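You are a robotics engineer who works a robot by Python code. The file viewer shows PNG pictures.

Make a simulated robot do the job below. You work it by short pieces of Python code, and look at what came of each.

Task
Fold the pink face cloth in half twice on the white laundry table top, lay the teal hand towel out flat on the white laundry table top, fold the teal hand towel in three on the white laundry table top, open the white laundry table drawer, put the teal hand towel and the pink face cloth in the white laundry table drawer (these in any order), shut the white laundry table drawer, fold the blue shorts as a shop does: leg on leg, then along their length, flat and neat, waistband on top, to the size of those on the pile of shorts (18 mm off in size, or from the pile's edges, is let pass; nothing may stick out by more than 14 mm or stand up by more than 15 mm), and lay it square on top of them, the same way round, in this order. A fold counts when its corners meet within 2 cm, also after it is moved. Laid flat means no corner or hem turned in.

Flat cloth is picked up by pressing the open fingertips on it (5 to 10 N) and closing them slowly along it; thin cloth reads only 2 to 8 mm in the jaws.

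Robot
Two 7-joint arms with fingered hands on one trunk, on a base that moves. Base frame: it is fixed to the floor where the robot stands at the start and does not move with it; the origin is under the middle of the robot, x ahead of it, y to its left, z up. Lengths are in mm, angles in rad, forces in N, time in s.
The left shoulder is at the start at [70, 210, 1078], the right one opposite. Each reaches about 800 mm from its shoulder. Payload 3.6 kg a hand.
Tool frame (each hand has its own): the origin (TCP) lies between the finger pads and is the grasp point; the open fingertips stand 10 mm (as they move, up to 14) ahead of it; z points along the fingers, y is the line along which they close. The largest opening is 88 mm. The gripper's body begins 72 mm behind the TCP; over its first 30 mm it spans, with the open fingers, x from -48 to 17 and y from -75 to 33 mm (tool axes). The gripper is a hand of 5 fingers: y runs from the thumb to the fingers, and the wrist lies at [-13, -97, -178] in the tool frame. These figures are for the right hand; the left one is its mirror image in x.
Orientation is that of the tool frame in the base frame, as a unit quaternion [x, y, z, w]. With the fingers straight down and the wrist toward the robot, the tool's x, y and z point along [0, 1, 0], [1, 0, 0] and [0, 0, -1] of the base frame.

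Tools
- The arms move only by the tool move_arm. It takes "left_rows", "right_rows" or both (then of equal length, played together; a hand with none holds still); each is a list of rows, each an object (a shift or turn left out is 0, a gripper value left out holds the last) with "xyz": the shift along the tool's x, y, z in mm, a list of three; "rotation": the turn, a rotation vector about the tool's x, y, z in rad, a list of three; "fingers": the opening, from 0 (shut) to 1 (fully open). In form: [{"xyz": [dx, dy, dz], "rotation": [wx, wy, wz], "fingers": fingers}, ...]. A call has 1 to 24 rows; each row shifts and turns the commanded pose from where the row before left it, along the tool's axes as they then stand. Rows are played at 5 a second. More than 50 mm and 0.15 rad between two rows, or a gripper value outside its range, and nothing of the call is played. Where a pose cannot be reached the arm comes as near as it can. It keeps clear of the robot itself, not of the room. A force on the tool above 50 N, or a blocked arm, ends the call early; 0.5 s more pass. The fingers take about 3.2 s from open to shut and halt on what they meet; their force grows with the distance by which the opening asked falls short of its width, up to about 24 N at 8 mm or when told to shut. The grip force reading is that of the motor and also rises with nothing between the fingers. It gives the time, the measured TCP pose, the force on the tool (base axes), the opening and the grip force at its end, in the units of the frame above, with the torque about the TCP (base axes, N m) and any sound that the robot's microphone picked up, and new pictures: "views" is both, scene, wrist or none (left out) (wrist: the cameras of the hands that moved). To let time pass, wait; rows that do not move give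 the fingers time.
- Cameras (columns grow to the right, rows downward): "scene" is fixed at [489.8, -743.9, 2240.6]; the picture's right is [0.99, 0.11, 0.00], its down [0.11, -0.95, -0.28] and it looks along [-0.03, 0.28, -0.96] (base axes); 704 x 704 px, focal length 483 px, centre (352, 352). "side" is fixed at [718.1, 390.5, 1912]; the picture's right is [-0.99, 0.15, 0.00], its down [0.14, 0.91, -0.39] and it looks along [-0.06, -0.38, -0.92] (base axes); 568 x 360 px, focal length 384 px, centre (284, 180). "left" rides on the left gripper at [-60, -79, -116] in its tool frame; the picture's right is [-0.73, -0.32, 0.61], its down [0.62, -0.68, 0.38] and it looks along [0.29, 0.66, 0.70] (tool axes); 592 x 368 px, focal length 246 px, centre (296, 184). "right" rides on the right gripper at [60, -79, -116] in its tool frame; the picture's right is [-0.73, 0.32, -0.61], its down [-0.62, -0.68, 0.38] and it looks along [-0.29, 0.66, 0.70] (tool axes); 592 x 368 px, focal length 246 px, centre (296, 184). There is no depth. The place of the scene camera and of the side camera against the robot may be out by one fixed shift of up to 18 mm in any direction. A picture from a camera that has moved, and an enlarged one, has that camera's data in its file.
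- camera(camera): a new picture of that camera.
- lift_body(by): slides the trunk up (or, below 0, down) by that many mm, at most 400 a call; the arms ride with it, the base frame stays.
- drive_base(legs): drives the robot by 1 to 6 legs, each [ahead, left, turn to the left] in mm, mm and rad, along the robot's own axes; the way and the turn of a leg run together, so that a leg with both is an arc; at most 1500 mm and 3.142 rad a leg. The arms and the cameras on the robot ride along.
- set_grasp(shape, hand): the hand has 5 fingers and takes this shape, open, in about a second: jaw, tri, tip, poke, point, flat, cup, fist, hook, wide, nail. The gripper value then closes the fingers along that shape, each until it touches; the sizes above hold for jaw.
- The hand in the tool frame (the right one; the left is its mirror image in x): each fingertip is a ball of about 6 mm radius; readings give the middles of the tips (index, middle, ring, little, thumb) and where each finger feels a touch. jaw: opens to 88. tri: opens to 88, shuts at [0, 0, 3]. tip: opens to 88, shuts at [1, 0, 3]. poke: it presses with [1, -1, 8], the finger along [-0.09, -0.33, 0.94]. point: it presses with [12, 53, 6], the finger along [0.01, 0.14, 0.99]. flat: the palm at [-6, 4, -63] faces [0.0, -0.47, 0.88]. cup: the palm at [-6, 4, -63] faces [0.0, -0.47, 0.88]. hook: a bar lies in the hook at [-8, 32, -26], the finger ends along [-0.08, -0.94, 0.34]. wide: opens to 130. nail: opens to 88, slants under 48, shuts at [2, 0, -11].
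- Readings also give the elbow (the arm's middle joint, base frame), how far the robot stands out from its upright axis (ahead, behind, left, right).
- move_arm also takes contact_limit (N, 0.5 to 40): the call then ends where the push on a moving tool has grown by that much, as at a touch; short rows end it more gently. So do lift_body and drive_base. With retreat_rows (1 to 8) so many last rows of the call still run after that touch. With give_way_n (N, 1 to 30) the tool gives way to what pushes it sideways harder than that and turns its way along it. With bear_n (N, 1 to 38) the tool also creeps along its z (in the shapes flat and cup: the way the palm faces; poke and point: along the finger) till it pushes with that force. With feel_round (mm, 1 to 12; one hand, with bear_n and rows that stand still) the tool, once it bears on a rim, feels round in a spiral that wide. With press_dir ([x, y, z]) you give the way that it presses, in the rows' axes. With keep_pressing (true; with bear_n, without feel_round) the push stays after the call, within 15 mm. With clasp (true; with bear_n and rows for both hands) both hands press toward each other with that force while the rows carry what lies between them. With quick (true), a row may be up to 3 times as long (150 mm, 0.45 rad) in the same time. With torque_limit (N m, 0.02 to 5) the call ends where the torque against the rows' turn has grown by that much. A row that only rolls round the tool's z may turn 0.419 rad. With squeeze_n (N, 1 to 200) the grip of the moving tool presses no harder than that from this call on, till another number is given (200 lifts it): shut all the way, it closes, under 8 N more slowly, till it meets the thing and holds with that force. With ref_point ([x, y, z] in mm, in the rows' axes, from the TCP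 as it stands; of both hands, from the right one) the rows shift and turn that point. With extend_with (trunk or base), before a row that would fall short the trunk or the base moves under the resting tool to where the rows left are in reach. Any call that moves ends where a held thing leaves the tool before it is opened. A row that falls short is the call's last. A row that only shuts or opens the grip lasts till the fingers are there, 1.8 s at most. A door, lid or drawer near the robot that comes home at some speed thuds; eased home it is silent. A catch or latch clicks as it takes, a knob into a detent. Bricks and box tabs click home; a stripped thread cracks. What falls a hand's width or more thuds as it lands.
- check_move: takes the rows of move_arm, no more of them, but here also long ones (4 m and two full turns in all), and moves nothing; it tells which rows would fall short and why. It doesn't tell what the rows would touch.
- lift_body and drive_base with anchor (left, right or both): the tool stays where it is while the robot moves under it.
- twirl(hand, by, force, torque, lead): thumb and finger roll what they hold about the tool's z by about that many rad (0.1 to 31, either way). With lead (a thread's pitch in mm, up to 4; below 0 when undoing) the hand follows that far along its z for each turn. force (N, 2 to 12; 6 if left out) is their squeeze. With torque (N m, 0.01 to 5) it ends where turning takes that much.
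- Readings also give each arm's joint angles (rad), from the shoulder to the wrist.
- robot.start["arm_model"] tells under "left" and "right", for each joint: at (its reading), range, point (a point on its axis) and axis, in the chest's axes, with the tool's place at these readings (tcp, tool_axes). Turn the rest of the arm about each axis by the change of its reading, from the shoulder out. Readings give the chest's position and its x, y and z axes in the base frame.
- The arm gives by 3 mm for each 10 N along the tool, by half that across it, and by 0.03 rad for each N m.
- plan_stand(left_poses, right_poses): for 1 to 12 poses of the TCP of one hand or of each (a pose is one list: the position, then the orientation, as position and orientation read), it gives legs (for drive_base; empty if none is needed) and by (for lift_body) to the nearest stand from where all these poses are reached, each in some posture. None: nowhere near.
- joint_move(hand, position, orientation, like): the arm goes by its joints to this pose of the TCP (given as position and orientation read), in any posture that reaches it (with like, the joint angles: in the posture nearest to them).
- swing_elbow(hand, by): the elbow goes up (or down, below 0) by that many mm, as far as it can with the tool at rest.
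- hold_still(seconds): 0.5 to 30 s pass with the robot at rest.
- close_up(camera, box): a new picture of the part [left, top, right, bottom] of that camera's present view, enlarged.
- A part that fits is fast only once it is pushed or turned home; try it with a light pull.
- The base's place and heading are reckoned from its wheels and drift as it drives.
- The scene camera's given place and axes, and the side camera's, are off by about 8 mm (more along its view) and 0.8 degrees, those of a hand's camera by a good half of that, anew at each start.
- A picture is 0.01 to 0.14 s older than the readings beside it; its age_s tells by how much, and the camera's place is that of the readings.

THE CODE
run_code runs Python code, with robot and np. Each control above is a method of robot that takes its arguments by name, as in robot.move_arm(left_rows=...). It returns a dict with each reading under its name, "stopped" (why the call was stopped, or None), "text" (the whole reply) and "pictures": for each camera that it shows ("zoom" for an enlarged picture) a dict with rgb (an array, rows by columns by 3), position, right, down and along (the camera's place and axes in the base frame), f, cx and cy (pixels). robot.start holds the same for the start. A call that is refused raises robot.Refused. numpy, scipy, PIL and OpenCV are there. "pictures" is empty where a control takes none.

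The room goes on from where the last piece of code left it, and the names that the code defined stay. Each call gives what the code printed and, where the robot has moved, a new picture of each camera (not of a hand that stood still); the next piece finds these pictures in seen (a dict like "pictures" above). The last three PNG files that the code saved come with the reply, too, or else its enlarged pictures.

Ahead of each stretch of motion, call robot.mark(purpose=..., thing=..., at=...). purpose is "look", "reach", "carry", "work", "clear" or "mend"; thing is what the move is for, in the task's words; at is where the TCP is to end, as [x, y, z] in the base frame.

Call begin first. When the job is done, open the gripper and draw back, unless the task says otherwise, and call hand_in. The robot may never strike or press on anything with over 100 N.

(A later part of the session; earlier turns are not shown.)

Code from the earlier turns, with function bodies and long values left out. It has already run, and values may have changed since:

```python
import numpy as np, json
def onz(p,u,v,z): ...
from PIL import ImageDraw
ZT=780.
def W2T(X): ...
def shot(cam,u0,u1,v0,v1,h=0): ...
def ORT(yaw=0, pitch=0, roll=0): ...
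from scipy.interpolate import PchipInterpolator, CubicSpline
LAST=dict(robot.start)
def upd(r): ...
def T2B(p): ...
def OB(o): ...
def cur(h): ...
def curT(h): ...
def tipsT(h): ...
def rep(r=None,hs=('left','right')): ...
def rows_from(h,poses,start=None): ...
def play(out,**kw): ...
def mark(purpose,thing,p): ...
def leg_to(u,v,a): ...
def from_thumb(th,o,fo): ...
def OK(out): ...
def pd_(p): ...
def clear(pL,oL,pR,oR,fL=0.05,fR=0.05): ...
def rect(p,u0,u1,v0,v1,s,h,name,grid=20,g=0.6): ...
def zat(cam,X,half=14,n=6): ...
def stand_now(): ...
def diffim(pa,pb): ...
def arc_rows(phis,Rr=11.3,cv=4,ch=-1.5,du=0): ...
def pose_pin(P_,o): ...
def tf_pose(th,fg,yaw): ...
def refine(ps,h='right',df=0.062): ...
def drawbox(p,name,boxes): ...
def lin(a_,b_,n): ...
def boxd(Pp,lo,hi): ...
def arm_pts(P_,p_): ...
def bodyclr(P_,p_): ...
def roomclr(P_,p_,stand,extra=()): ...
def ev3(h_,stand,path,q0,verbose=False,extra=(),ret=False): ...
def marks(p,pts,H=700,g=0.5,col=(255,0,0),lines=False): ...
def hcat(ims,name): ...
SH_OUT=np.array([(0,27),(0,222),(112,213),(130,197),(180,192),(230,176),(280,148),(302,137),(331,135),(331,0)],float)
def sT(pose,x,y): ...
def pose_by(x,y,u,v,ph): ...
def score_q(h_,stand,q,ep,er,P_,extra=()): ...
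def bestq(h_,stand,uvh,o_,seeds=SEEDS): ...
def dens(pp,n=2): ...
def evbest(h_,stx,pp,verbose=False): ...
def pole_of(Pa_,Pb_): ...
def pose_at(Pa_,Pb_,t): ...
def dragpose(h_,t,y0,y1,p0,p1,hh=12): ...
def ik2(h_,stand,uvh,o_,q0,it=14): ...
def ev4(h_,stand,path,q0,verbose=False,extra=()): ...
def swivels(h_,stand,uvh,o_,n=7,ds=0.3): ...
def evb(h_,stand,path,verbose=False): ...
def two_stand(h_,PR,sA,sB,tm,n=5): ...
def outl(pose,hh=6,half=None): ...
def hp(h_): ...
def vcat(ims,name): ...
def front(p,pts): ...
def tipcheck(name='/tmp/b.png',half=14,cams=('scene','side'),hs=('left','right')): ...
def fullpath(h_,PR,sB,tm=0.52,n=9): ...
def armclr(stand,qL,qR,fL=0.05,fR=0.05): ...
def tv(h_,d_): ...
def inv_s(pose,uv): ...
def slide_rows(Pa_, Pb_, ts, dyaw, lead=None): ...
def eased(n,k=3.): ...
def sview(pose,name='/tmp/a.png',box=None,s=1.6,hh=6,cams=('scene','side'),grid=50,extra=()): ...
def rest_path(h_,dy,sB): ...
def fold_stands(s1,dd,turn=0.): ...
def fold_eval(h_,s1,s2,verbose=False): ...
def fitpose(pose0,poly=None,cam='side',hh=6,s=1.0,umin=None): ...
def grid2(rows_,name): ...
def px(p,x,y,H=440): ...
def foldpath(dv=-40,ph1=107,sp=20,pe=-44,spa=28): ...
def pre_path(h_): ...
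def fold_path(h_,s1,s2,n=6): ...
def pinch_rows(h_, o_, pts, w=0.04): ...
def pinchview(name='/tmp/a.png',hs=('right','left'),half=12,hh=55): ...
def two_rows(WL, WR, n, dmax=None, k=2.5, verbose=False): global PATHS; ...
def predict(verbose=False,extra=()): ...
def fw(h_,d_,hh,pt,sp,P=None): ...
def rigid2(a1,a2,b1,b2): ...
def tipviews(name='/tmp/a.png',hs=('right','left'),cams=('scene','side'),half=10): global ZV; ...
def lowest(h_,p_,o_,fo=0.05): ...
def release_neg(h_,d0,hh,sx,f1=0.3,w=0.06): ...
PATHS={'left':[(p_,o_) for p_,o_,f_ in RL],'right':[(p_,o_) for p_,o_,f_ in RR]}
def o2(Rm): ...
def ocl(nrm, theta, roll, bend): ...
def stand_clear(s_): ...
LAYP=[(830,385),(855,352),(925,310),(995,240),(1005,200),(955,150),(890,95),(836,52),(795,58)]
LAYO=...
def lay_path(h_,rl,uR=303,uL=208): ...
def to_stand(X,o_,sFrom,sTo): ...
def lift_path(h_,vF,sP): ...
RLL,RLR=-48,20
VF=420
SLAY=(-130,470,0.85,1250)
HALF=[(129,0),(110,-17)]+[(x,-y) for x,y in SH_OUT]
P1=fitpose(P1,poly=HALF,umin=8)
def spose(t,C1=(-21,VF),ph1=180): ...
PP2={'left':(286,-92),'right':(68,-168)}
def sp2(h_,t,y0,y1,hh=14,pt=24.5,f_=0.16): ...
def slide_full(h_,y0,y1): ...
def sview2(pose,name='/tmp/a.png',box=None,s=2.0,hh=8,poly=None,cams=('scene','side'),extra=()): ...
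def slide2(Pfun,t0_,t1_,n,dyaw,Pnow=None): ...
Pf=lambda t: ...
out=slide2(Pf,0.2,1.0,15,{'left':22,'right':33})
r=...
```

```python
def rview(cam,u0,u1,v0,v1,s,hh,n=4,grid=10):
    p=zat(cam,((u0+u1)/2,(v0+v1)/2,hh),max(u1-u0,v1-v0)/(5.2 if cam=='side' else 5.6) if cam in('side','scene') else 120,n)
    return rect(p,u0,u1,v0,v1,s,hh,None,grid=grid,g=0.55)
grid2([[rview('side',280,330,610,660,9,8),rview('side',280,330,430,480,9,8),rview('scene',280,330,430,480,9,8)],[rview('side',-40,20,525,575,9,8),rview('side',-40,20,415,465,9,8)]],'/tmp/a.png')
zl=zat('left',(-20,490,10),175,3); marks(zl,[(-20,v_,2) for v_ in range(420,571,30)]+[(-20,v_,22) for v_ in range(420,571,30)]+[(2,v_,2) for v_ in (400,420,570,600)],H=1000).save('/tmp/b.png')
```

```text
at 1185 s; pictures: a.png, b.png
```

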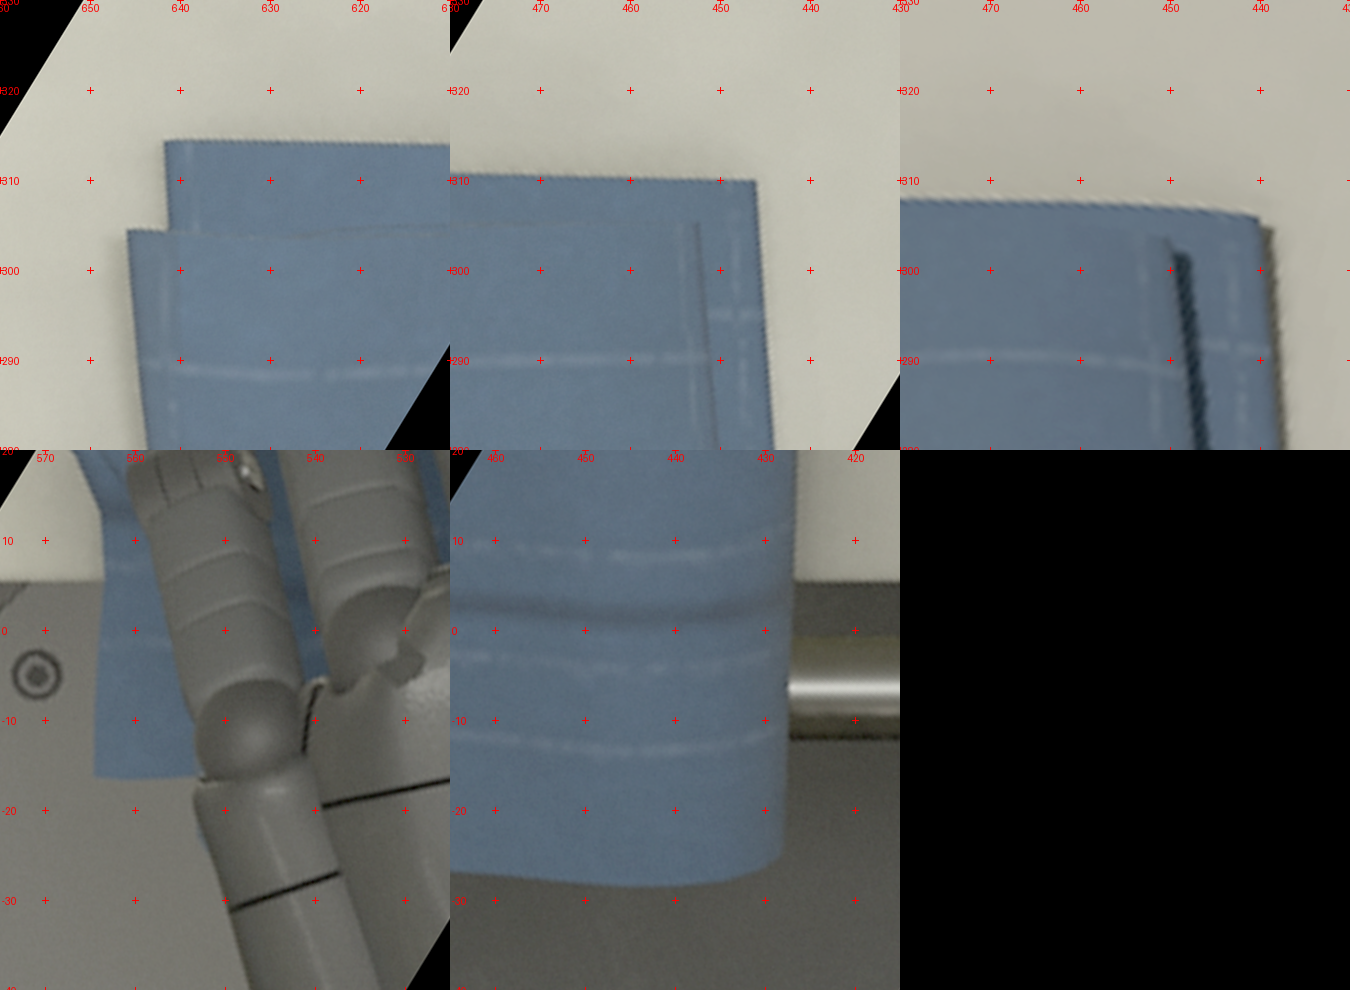

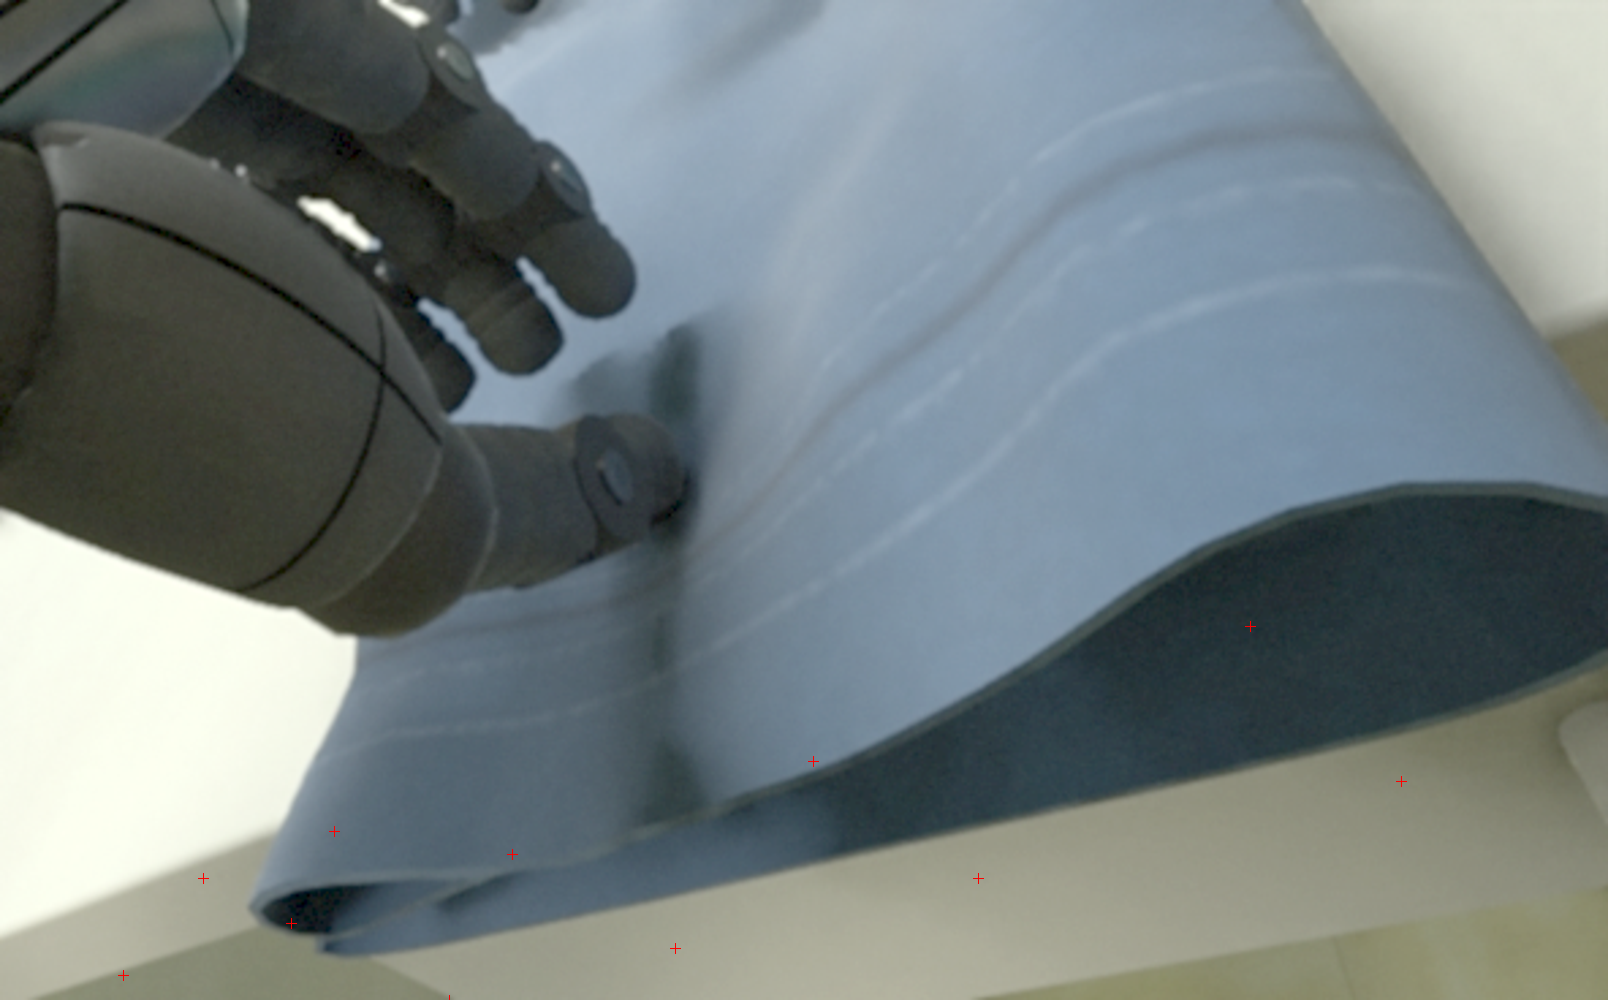

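```python
st=stand_now(); SP=(-445,495,0.05,st[3])
OA=(8,66,0); TIN=np.array([12,468,12.]); XIN=from_thumb(TIN,OA,0.55); print(XIN)
OD=(-18,24.5,0); XD=from_thumb((205,592,15.),OD,0.16)
HR=((150,420,80),(42,34,0)); HL=((50,545,75),(8,26,0))
paths={}
for h_,Hh,fin in (('right',HR,[(tuple(XIN+[-75,-12,35]),(12,56,0)),(tuple(XIN+[-55,-8,2]),OA),(tuple(XIN),OA)]),('left',HL,[(tuple(XD+[-30,5,45]),(-14,25,0)),(tuple(XD),OD),(tuple(XD+[15,0,0]),OD)])):
    p0_,o0_=curT(h_); a1=dens([(tuple(p0_),tuple(o0_)),(tuple(p0_+[0,-3,35]),tuple(o0_)),Hh],4); Hs=to_stand(*Hh,st,SP); print(h_,np.round(Hs[0]),np.round(Hs[1]))
    a2=dens([Hs]+fin,5); s_,qs=ev4(h_,[st]*len(a1)+[SP]*len(a2),a1+a2,LAST[h_+'_joint angles']); paths[h_]=qs; qs=np.array(qs)
    print(h_,round(s_,2),'q5',qs[::3,4].round(1),'q6',qs[::3,5].round(2),qs[-1].round(2))
print([armclr(st,a_,b_,0.16,0.5) for a_,b_ in zip(paths['left'],paths['right'])][::2])
for sz in (1250,1283):
  for h_,rl in (('left',RLL),('right',RLR)):
    s1_=SP[:3]+(sz,); pp=dens(lift_path(h_,425,s1_),3); lp=dens(lay_path(h_,rl),2); s_,qs=ev4(h_,[s1_]*len(pp)+[SLAY[:3]+(sz,)]*len(lp),pp+lp,paths[h_][-1] if h_=='right' else [-0.02,0.52,-0.72,1.4,-0.13,0.6,0.49]); print(sz,h_,round(s_,2),qs[0].round(2),qs[-1].round(2))
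```

```text
[ 22.104 469.42   41.063]
right [ -8. 441.  80.] [24. 34.  0.]
right 0.23 q5 [-0.2 -0.2 -0.4 -0.8 -1.4 -1.8 -1.9 -2.  -1.9] q6 [-0.01 -0.11 -0.46 -0.67 -0.79 -1.02 -1.15 -1.15 -1.12] [ 0.12  0.24 -1.07  1.15 -1.94 -1.12  2.37]
left [-65. 591.  75.] [-10.  26.   0.]
left 0.12 q5 [-0.9 -0.8 -0.8 -0.7 -0.3 -0.2 -0.2 -0.2 -0.2] q6 [-0.89 -0.94 -0.93 -0.88 -0.68 -0.4  -0.22 -0.1  -0.04] [ 0.78  0.08 -1.02  0.52 -0.21 -0.04  1.02]
[53, 53, 53, 55, 82, 72, 73, 108, 110, 112, 108, 96, 86]
1250 left 0.15 [-0.04  0.54 -0.71  1.41 -0.12  0.62  0.49] [ 0.39  0.26 -1.44  1.49 -1.2  -1.2   1.84]
1250 right 0.07 [-0.02  0.58 -1.08  1.57 -1.83 -0.87  2.3 ] [ 0.3   0.42 -0.45  1.11  2.3  -0.91 -1.93]
1283 left 0.16 [-0.    0.47 -0.73  1.23 -0.14  0.73  0.46] [ 0.4   0.21 -1.48  1.34 -1.24 -1.2   1.97]
1283 right 0.11 [ 0.01  0.52 -1.13  1.4  -1.9  -0.92  2.42] [ 0.33  0.34 -0.4   0.91  2.28 -1.02 -2.04]
at 1185 s; pictures: none, as the robot has not moved
```

```python
import time, inspect
rep()
```

```text
left T [ 35.7 513.8  20. ] o [11.7 24.6  0. ] F [0.1, 1.9, 3.2] w 15.3 g 0.3 q [-0.11  0.48 -1.01  1.87 -0.92 -0.89  1.38]
right T [245.8 600.   19.1] o [65.8 24.2  0.2] F [1.7, -1.6, 3.2] w 13.5 g 0.1 q [ 0.81  0.18 -1.48  0.9  -0.22 -0.04  1.22]
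t 1184.6 chest z 1283.0
at 1185 s; pictures: none, as the robot has not moved
```

```python
from PIL import Image
ps=robot.camera(camera='scene')['pictures']['scene']
pd2=robot.camera(camera='side')['pictures']['side']
Image.fromarray(ps['rgb']).save('/tmp/a.png')
Image.fromarray(pd2['rgb']).resize((1136,720),Image.LANCZOS).save('/tmp/b.png')
```

```text
at 1185 s; pictures: a.png, b.png
```

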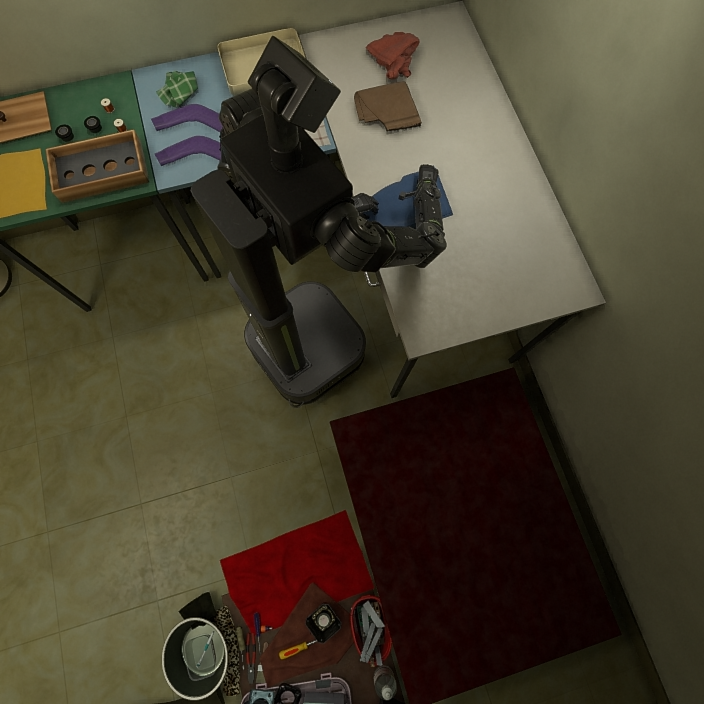

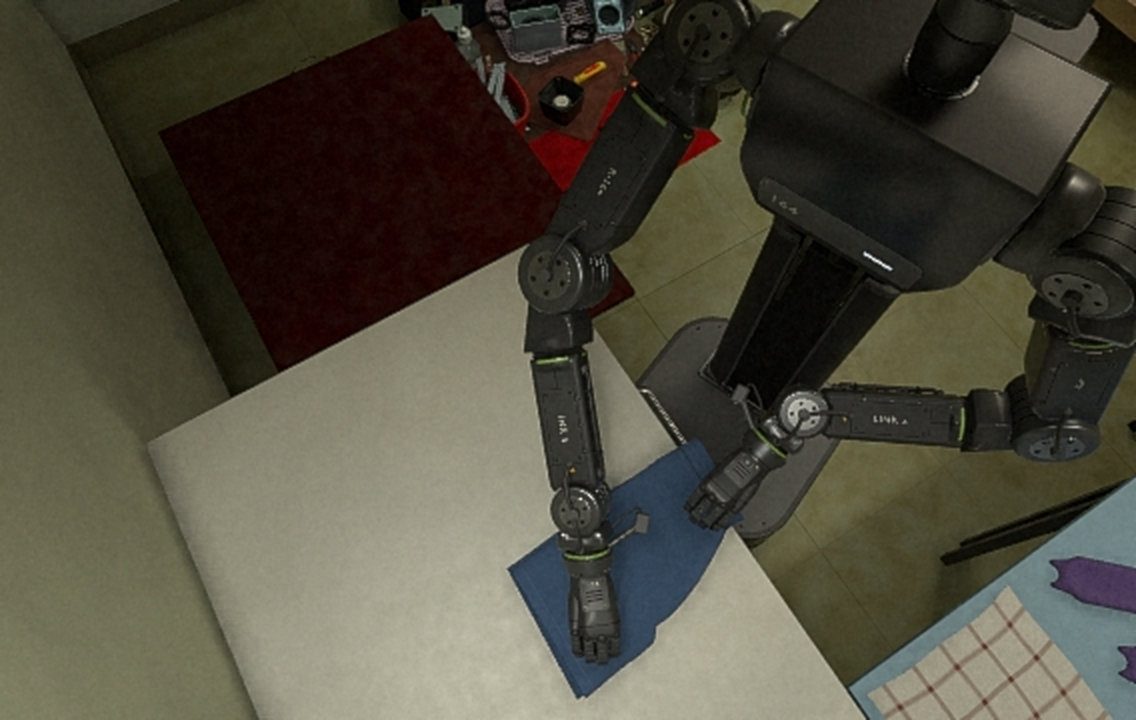

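```python
print(LAYP,LAYO,SP,SLAY,RLL,RLR)
print(SH_OUT); print(HALF)
im1=rview('scene',80,350,790,1040,3.2,25)
im1.save('/tmp/a.png')
```

```text
[(830, 385), (855, 352), (925, 310), (995, 240), (1005, 200), (955, 150), (890, 95), (836, 52), (795, 58)] {'left': [(0, 24), (0, 24), (-5, 16), (0, 12), (10, 12), (35, 20), (65, 30), (89, 38), (89, 38)], 'right': [(0, 0), (0, 0), (-5, -6), (0, -10), (10, -8), (35, 8), (65, 24), (89, 38), (89, 38)]} (-445, 495, 0.05, 1283.0) (-130, 470, 0.85, 1250) -48 20
[[  0.  27.]
 [  0. 222.]
 [112. 213.]
 [130. 197.]
 [180. 192.]
 [230. 176.]
 [280. 148.]
 [302. 137.]
 [331. 135.]
 [331.   0.]]
[(129, 0), (110, -17), (np.float64(0.0), np.float64(-27.0)), (np.float64(0.0), np.float64(-222.0)), (np.float64(112.0), np.float64(-213.0)), (np.float64(130.0), np.float64(-197.0)), (np.float64(180.0), np.float64(-192.0)), (np.float64(230.0), np.float64(-176.0)), (np.float64(280.0), np.float64(-148.0)), (np.float64(302.0), np.float64(-137.0)), (np.float64(331.0), np.float64(-135.0)), (np.float64(331.0), np.float64(-0.0))]
at 1185 s; pictures: a.png
```

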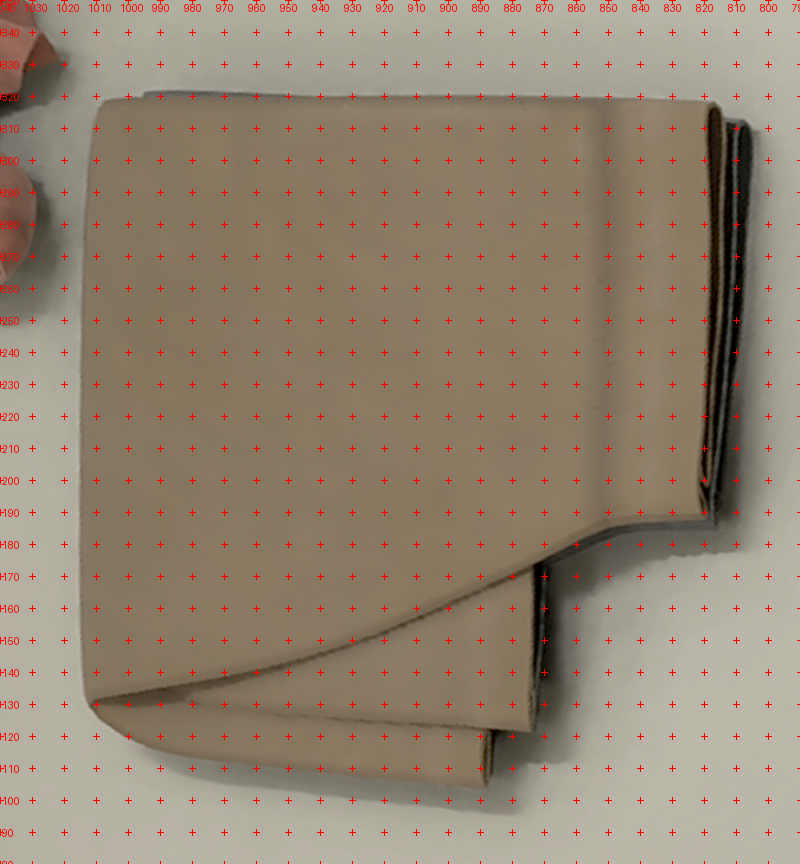

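```python
pL,oL=curT('left'); pR,oR=curT('right')
HR=((150,420,80),(42,34,0)); HL=((50,545,75),(8,26,0))
out=two_rows([(pL+[0,0,22],oL),(pL+[3,8,40],oL),HL],[(pR+[0,0,22],oR),(pR+[-12,-22,48],(62,26,0)),HR],12)
predict(); print(OK(out))
print(min(clear(a_[0],a_[1],b_[0],b_[1],0.16,0.16)[0] for a_,b_ in zip(PATHS['left'],PATHS['right'])))
print(leg_to(*SP[:3]), stand_now())
for h_,H_ in (('left',HL),('right',HR)): print(h_, to_stand(H_[0],H_[1],np.array(stand_now()[:3]),np.array(SP[:3])))
```

```text
max step [np.float64(15.2), np.float64(25.8)] max turn [np.float64(0.014), np.float64(0.052)] spacing [227.1 156.4 160.2]
left score 0.45 [-0.04  0.62 -0.96  2.05 -0.71 -0.88  1.25]
right score 0.50 [ 0.21  0.72 -1.15  1.91 -0.83 -0.7   1.53]
arm clearance 39
12 rows: every row is in reach
left fingertips at the last pose, as now bent (base frame): [[517.0, 209.0, 857.0], [511.0, 222.0, 857.0], [503.0, 233.0, 861.0], [494.0, 243.0, 870.0], [494.0, 201.0, 846.0]]
right fingertips at the last pose, as now bent (base frame): [[647.0, 144.0, 863.0], [660.0, 139.0, 862.0], [672.0, 131.0, 866.0], [681.0, 122.0, 875.0], [642.0, 122.0, 848.0]]
True
37.8
[-127.5, 186.9, -0.3087] (np.float64(-282.8681622499238), np.float64(338.4384335032931), np.float64(0.3587327089502358), 1283.0)
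left ((np.float64(-65.10599966881279), np.float64(590.6527192796054), 75), (np.float64(-9.689081220489328), 26, 0))
right ((np.float64(-7.815497855129365), np.float64(441.1776430898394), 80), (np.float64(24.310918779510672), 34, 0))
at 1185 s; pictures: scene, side
```

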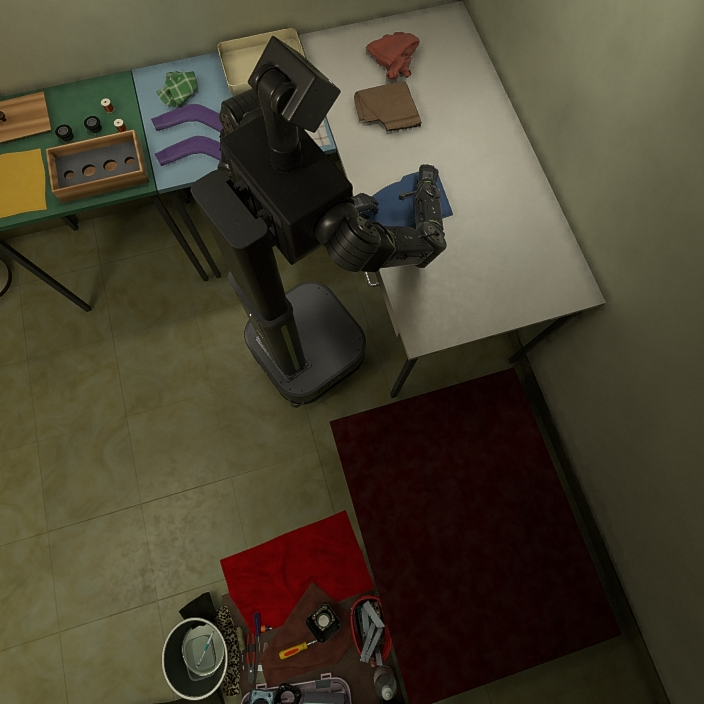

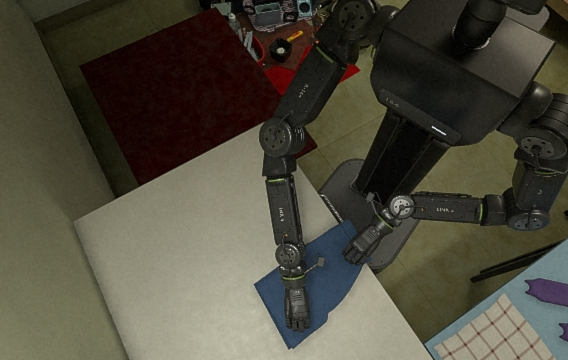

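```python
print(stand_clear(SP))
if OK(out):
    mark('clear','blue shorts',HR[0])
    r=play(out); print(r['stopped']); rep()
    if not r['stopped']:
        mark('reach','blue shorts',(-8,441,80))
        r=upd(robot.drive_base(legs=[leg_to(*SP[:3])])); print(r['stopped']); rep(); print(stand_now())
tipcheck()
```

```text
(489, 207, 205)
12 rows: every row is in reach
left fingertips at the last pose, as now bent (base frame): [[517.0, 209.0, 857.0], [511.0, 222.0, 857.0], [503.0, 233.0, 861.0], [494.0, 243.0, 870.0], [494.0, 201.0, 846.0]]
right fingertips at the last pose, as now bent (base frame): [[647.0, 144.0, 863.0], [660.0, 139.0, 862.0], [672.0, 131.0, 866.0], [681.0, 122.0, 875.0], [642.0, 122.0, 848.0]]
None
left T [ 49.7 544.8  74.4] o [ 7.9 25.9  0.4] F [0.5, 2.0, 0.4] w 15.6 g 0.2 q [-0.06  0.61 -0.96  2.06 -0.72 -0.89  1.23]
right T [150.5 419.2  78.7] o [41.9 34.1 -0.1] F [0.3, -0.4, -0.5] w 11.7 g 0.0 q [ 0.18  0.73 -1.12  1.93 -0.85 -0.7   1.53]
t 1188.1 chest z 1282.4
None
left T [-69.6 593.5  74.2] o [-9.4 25.9  0.3] F [0.6, 1.5, 0.9] w 15.6 g 0.1 q [-0.06  0.61 -0.96  2.06 -0.72 -0.89  1.23]
right T [-10.  443.8  78.4] o [24.6 34.2 -0.2] F [0.3, -1.0, -0.4] w 11.7 g 0.0 q [ 0.18  0.73 -1.12  1.93 -0.85 -0.7   1.53]
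t 1190.6 chest z 1282.4
(np.float64(-440.0393515297641), np.float64(499.38195546165156), np.float64(0.0577327089502358), 1282.4)
at 1191 s; pictures: scene, right, left, side, b.png
```

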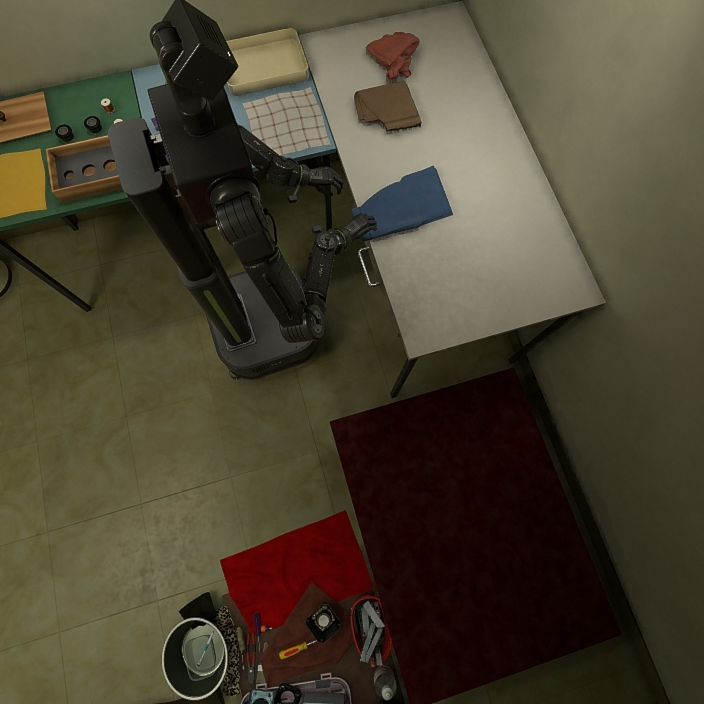

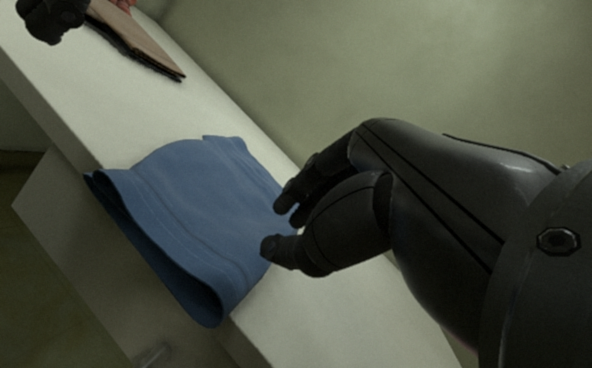

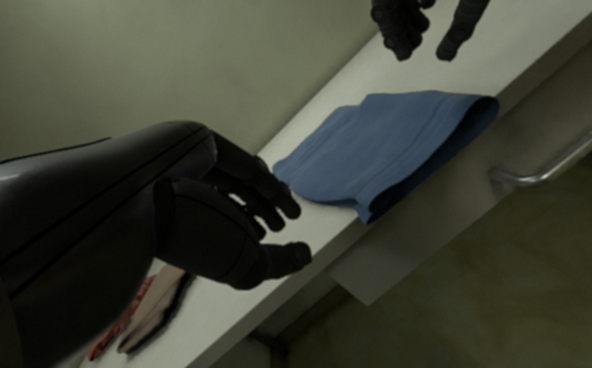

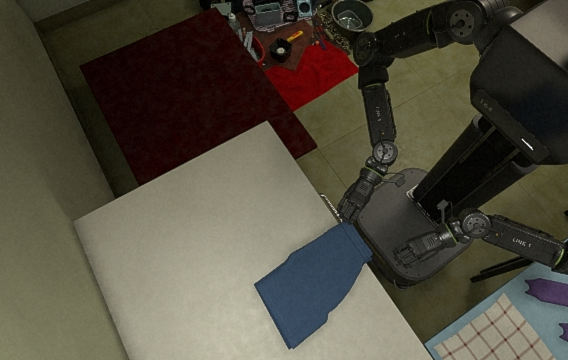

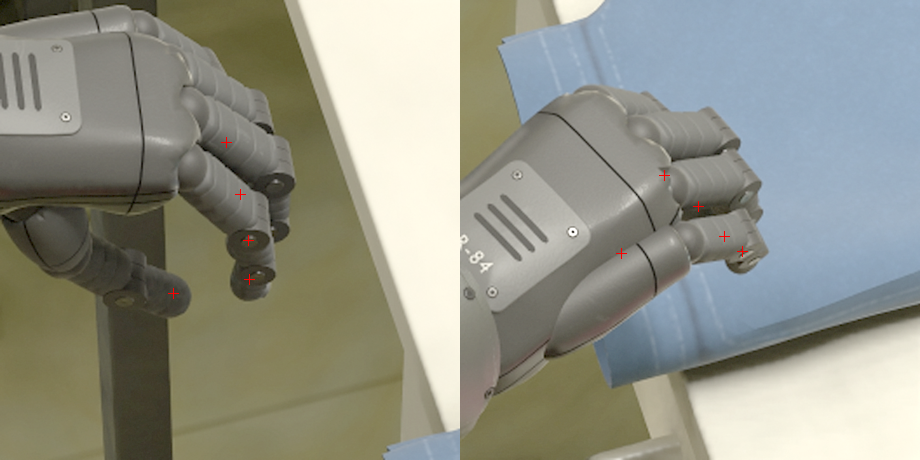

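```python
tipviews('/tmp/a.png')
sview2((311,422,180),'/tmp/b.png',box=(-50,340,400,670),s=3.0,hh=8)
```

```text
right scene [[279.0, 203.0], [316.0, 236.0], [232.0, 287.0]] w 500
right side [[389.0, 310.0], [284.0, 263.0], [420.0, 189.0]] w 788
left scene [[294.0, 247.0], [292.0, 204.0], [211.0, 263.0]] w 500
left side [[308.0, 246.0], [355.0, 359.0], [474.0, 233.0]] w 788
at 1191 s; pictures: a.png, b.png
```

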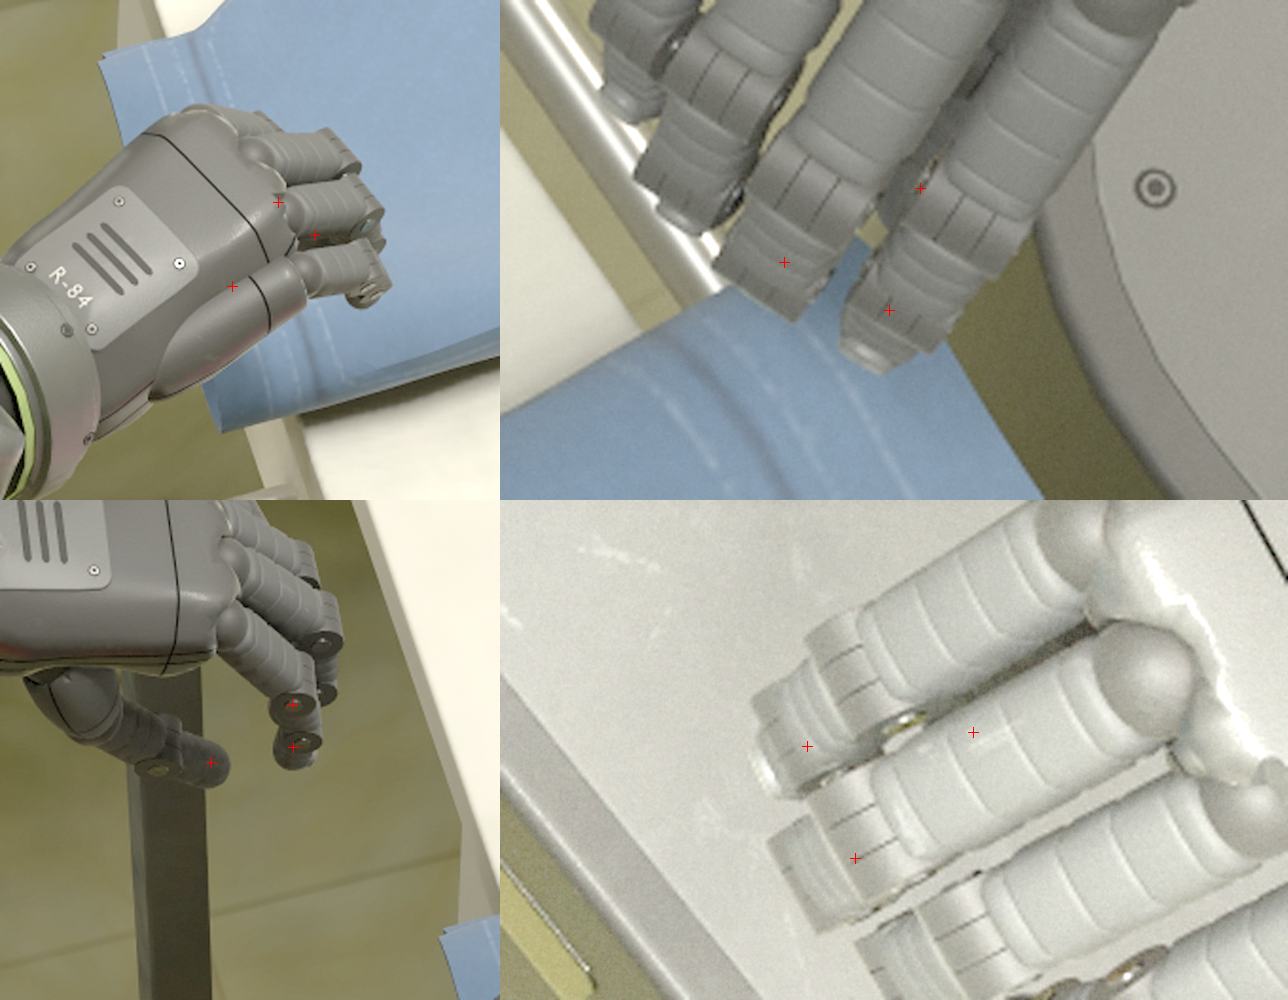

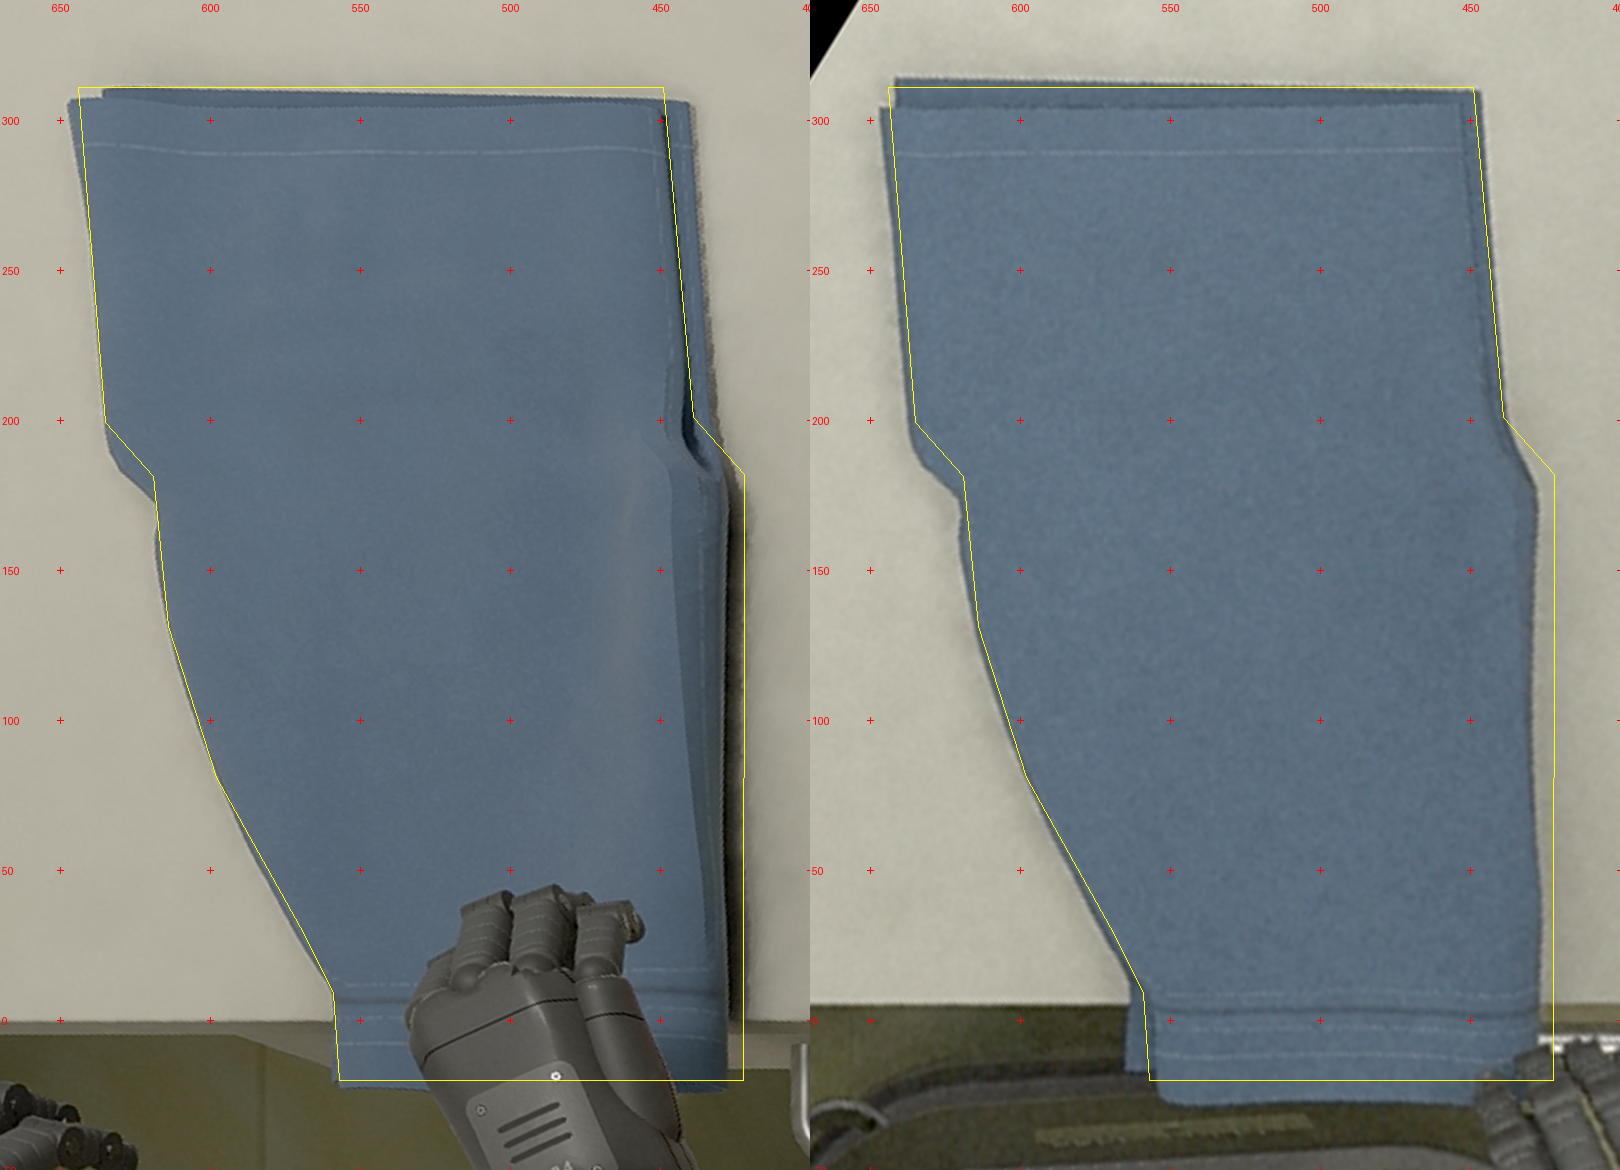

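```python
pR_=zat('right',(-10,490,15),95,4); pL_=zat('left',(-10,490,15),80,4)
pts=[(-20,430,15),(-20,468,5),(-20,468,30),(-16.5,564.5,4),(-25,555,12),(2,400,2),(2,600,2),(12,468,12)]
hcat([marks(pR_,pts,H=700),marks(pL_,pts,H=700)],'/tmp/a.png') if False else None
marks(pR_,pts,H=800).save('/tmp/a.png'); marks(pL_,pts,H=800).save('/tmp/b.png')
```

```text
at 1191 s; pictures: a.png, b.png
```

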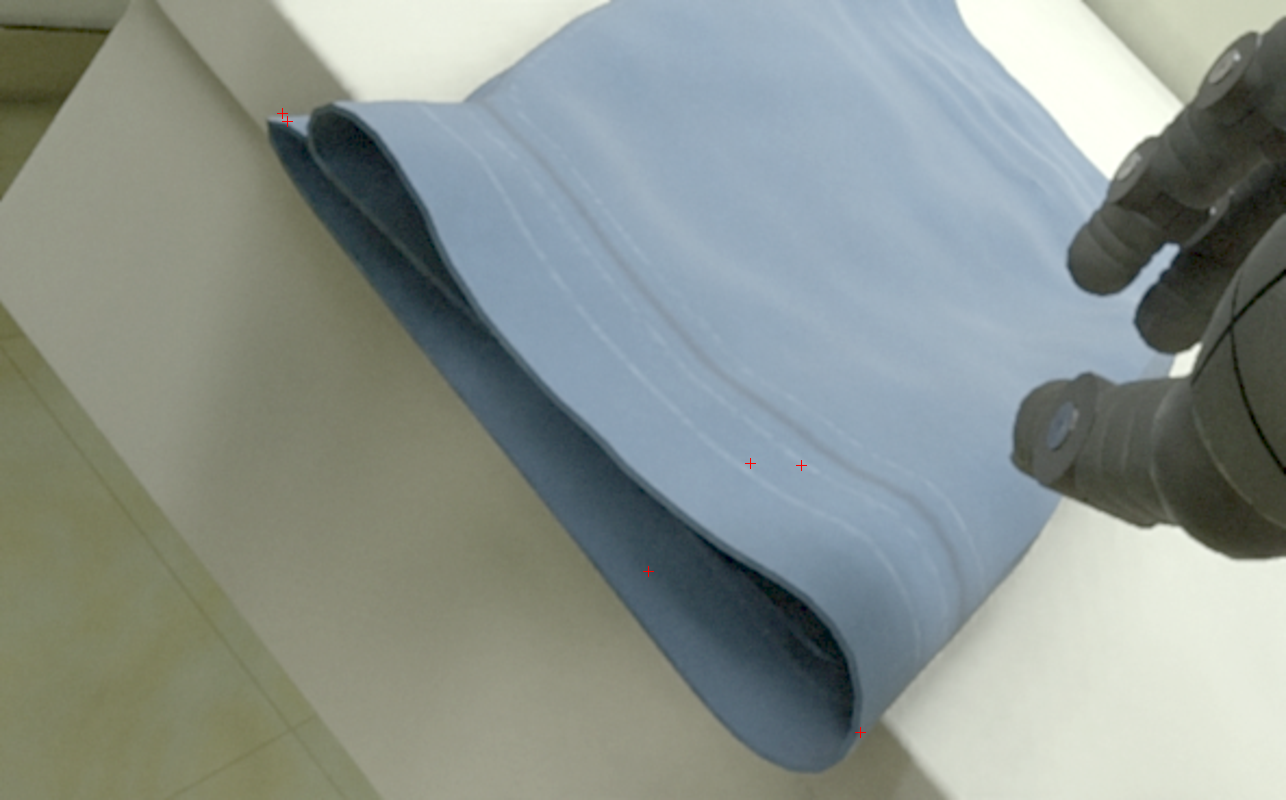

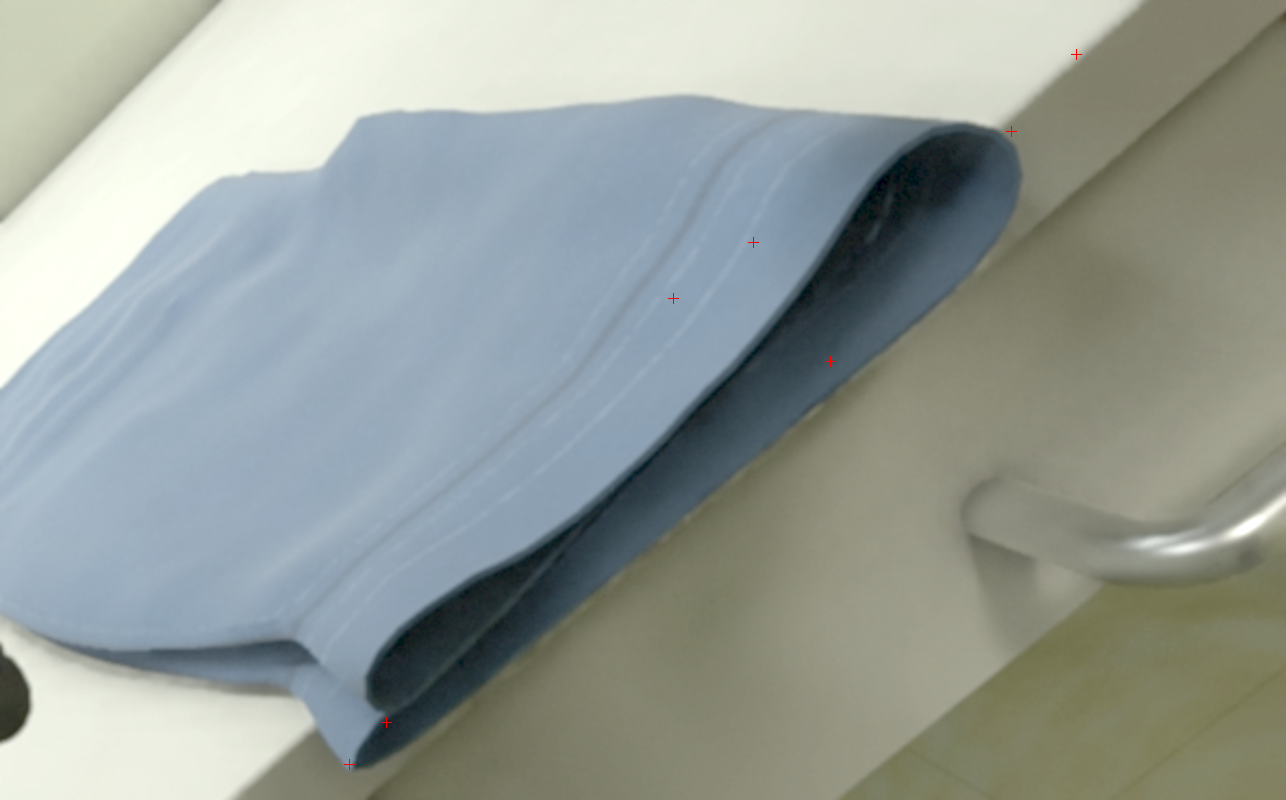

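```python
def rayT(p,x,y,H):
    s_=p['rgb'].shape[0]/H; X0=W2T(onz(p,x*s_,y*s_,ZT+0)); X1=W2T(onz(p,x*s_,y*s_,ZT+30)); return X0,(X1-X0)/30
def onu(p,x,y,u,H=800):
    X0,d_=rayT(p,x,y,H); return X0+d_*(u-X0[0])/d_[0]
eR=[(310,150),(312,118),(335,106),(385,150),(430,220),(480,315),(560,400),(640,485),(720,548),(800,595),(845,650),(858,710),(845,755),(810,772),(760,752),(690,680),(600,565),(500,435),(400,315),(320,210),(270,125)]
eL=[(390,712),(368,690),(385,645),(450,590),(540,540),(620,475),(700,400),(780,315),(850,220),(900,160),(950,125),(1000,133),(1020,170),(1010,220),(965,280),(850,380),(700,505),(550,630),(430,725),(355,768)]
from scipy.interpolate import interp1d
def densify(e_,n=400):
    e_=np.array(e_,float); s_=np.r_[0,np.cumsum(np.linalg.norm(np.diff(e_,axis=0),axis=1))]; return PchipInterpolator(s_,e_)(np.linspace(0,s_[-1],n))
dL=densify(eL)
raysL=[rayT(pL_,x,y,800) for x,y in dL]
for x,y in eR:
    X0,d_=rayT(pR_,x,y,800); best=[]
    for Y0,e_ in raysL:
        A_=np.c_[d_,-e_]; t_=np.linalg.lstsq(A_,Y0-X0,rcond=None)[0]; Pq=X0+d_*t_[0]; best.append((np.linalg.norm(Pq-(Y0+e_*t_[1])),Pq))
    er=np.array([b_[0] for b_ in best]); idx=[i for i in range(1,len(er)-1) if er[i]<=er[i-1] and er[i]<=er[i+1] and er[i]<3]
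    print((x,y),[ (best[i][1].round(1).tolist(),round(er[i],1)) for i in idx])
```

```text
(310, 150) [([-52.6, 524.5, 39.0], np.float64(0.0)), ([-9.3, 563.1, -3.5], np.float64(0.2))]
(312, 118) [([-22.8, 554.0, 13.8], np.float64(0.1)), ([-47.9, 531.0, 37.6], np.float64(0.0))]
(335, 106) [([-21.7, 553.0, 17.3], np.float64(0.0)), ([-38.7, 537.8, 32.8], np.float64(0.1))]
(385, 150) [([-6.7, 554.0, 5.6], np.float64(0.1)), ([-30.3, 534.9, 26.7], np.float64(0.0))]
(430, 220) [([13.6, 554.0, -15.2], np.float64(0.4)), ([-27.1, 525.2, 22.0], np.float64(0.0))]
(480, 315) [([-35.5, 505.1, 26.0], np.float64(0.0)), ([-73.3, 483.2, 61.8], np.float64(2.0)), ([41.8, 550.0, -47.2], np.float64(0.0))]
(560, 400) [([-35.2, 489.1, 26.7], np.float64(0.0)), ([-59.5, 478.5, 49.5], np.float64(0.5)), ([-63.5, 476.8, 53.3], np.float64(0.5)), ([65.4, 532.9, -67.7], np.float64(0.1))]
(640, 485) [([-34.6, 473.6, 27.1], np.float64(1.3)), ([-60.3, 466.0, 51.0], np.float64(0.0)), ([84.5, 508.7, -83.7], np.float64(0.1))]
(720, 548) [([-16.3, 463.4, 13.7], np.float64(1.9)), ([-48.8, 457.7, 43.0], np.float64(0.1)), ([153.5, 493.2, -139.6], np.float64(0.1))]
(800, 595) [([10.2, 452.0, -4.0], np.float64(0.7)), ([-31.2, 449.0, 31.8], np.float64(0.0)), ([367.6, 477.9, -312.1], np.float64(0.1))]
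(845, 650) [([-24.5, 439.8, 25.7], np.float64(0.0)), ([366.2, 437.3, -312.0], np.float64(0.0))]
(858, 710) [([-20.6, 432.5, 17.6], np.float64(0.2)), ([166.8, 420.5, -151.5], np.float64(0.0))]
(845, 755) [([-17.0, 428.9, 7.7], np.float64(0.0)), ([57.9, 422.1, -63.8], np.float64(0.1))]
(810, 772) [([-5.6, 429.6, -10.3], np.float64(0.0))]
(760, 752) [([-20.1, 437.7, -0.2], np.float64(1.4))]
(690, 680) [([-41.8, 450.4, 21.2], np.float64(0.1)), ([-26.0, 451.8, 4.6], np.float64(0.0))]
(600, 565) [([-64.0, 462.5, 45.1], np.float64(0.1)), ([-23.7, 473.1, 3.0], np.float64(0.0))]
(500, 435) [([-76.4, 473.2, 58.5], np.float64(0.0)), ([-21.4, 498.7, 1.7], np.float64(0.0))]
(400, 315) [([-69.8, 491.4, 51.8], np.float64(1.5)), ([-84.6, 481.6, 67.0], np.float64(0.1)), ([-23.1, 522.3, 3.3], np.float64(0.0))]
(320, 210) [([-66.1, 507.7, 48.5], np.float64(0.0)), ([-86.2, 490.9, 69.2], np.float64(1.0)), ([-21.5, 544.8, 2.7], np.float64(0.0))]
(270, 125) [([-59.3, 524.2, 43.6], np.float64(0.1)), ([-21.7, 560.2, 5.9], np.float64(0.1))]
at 1191 s; pictures: none, as the robot has not moved
```

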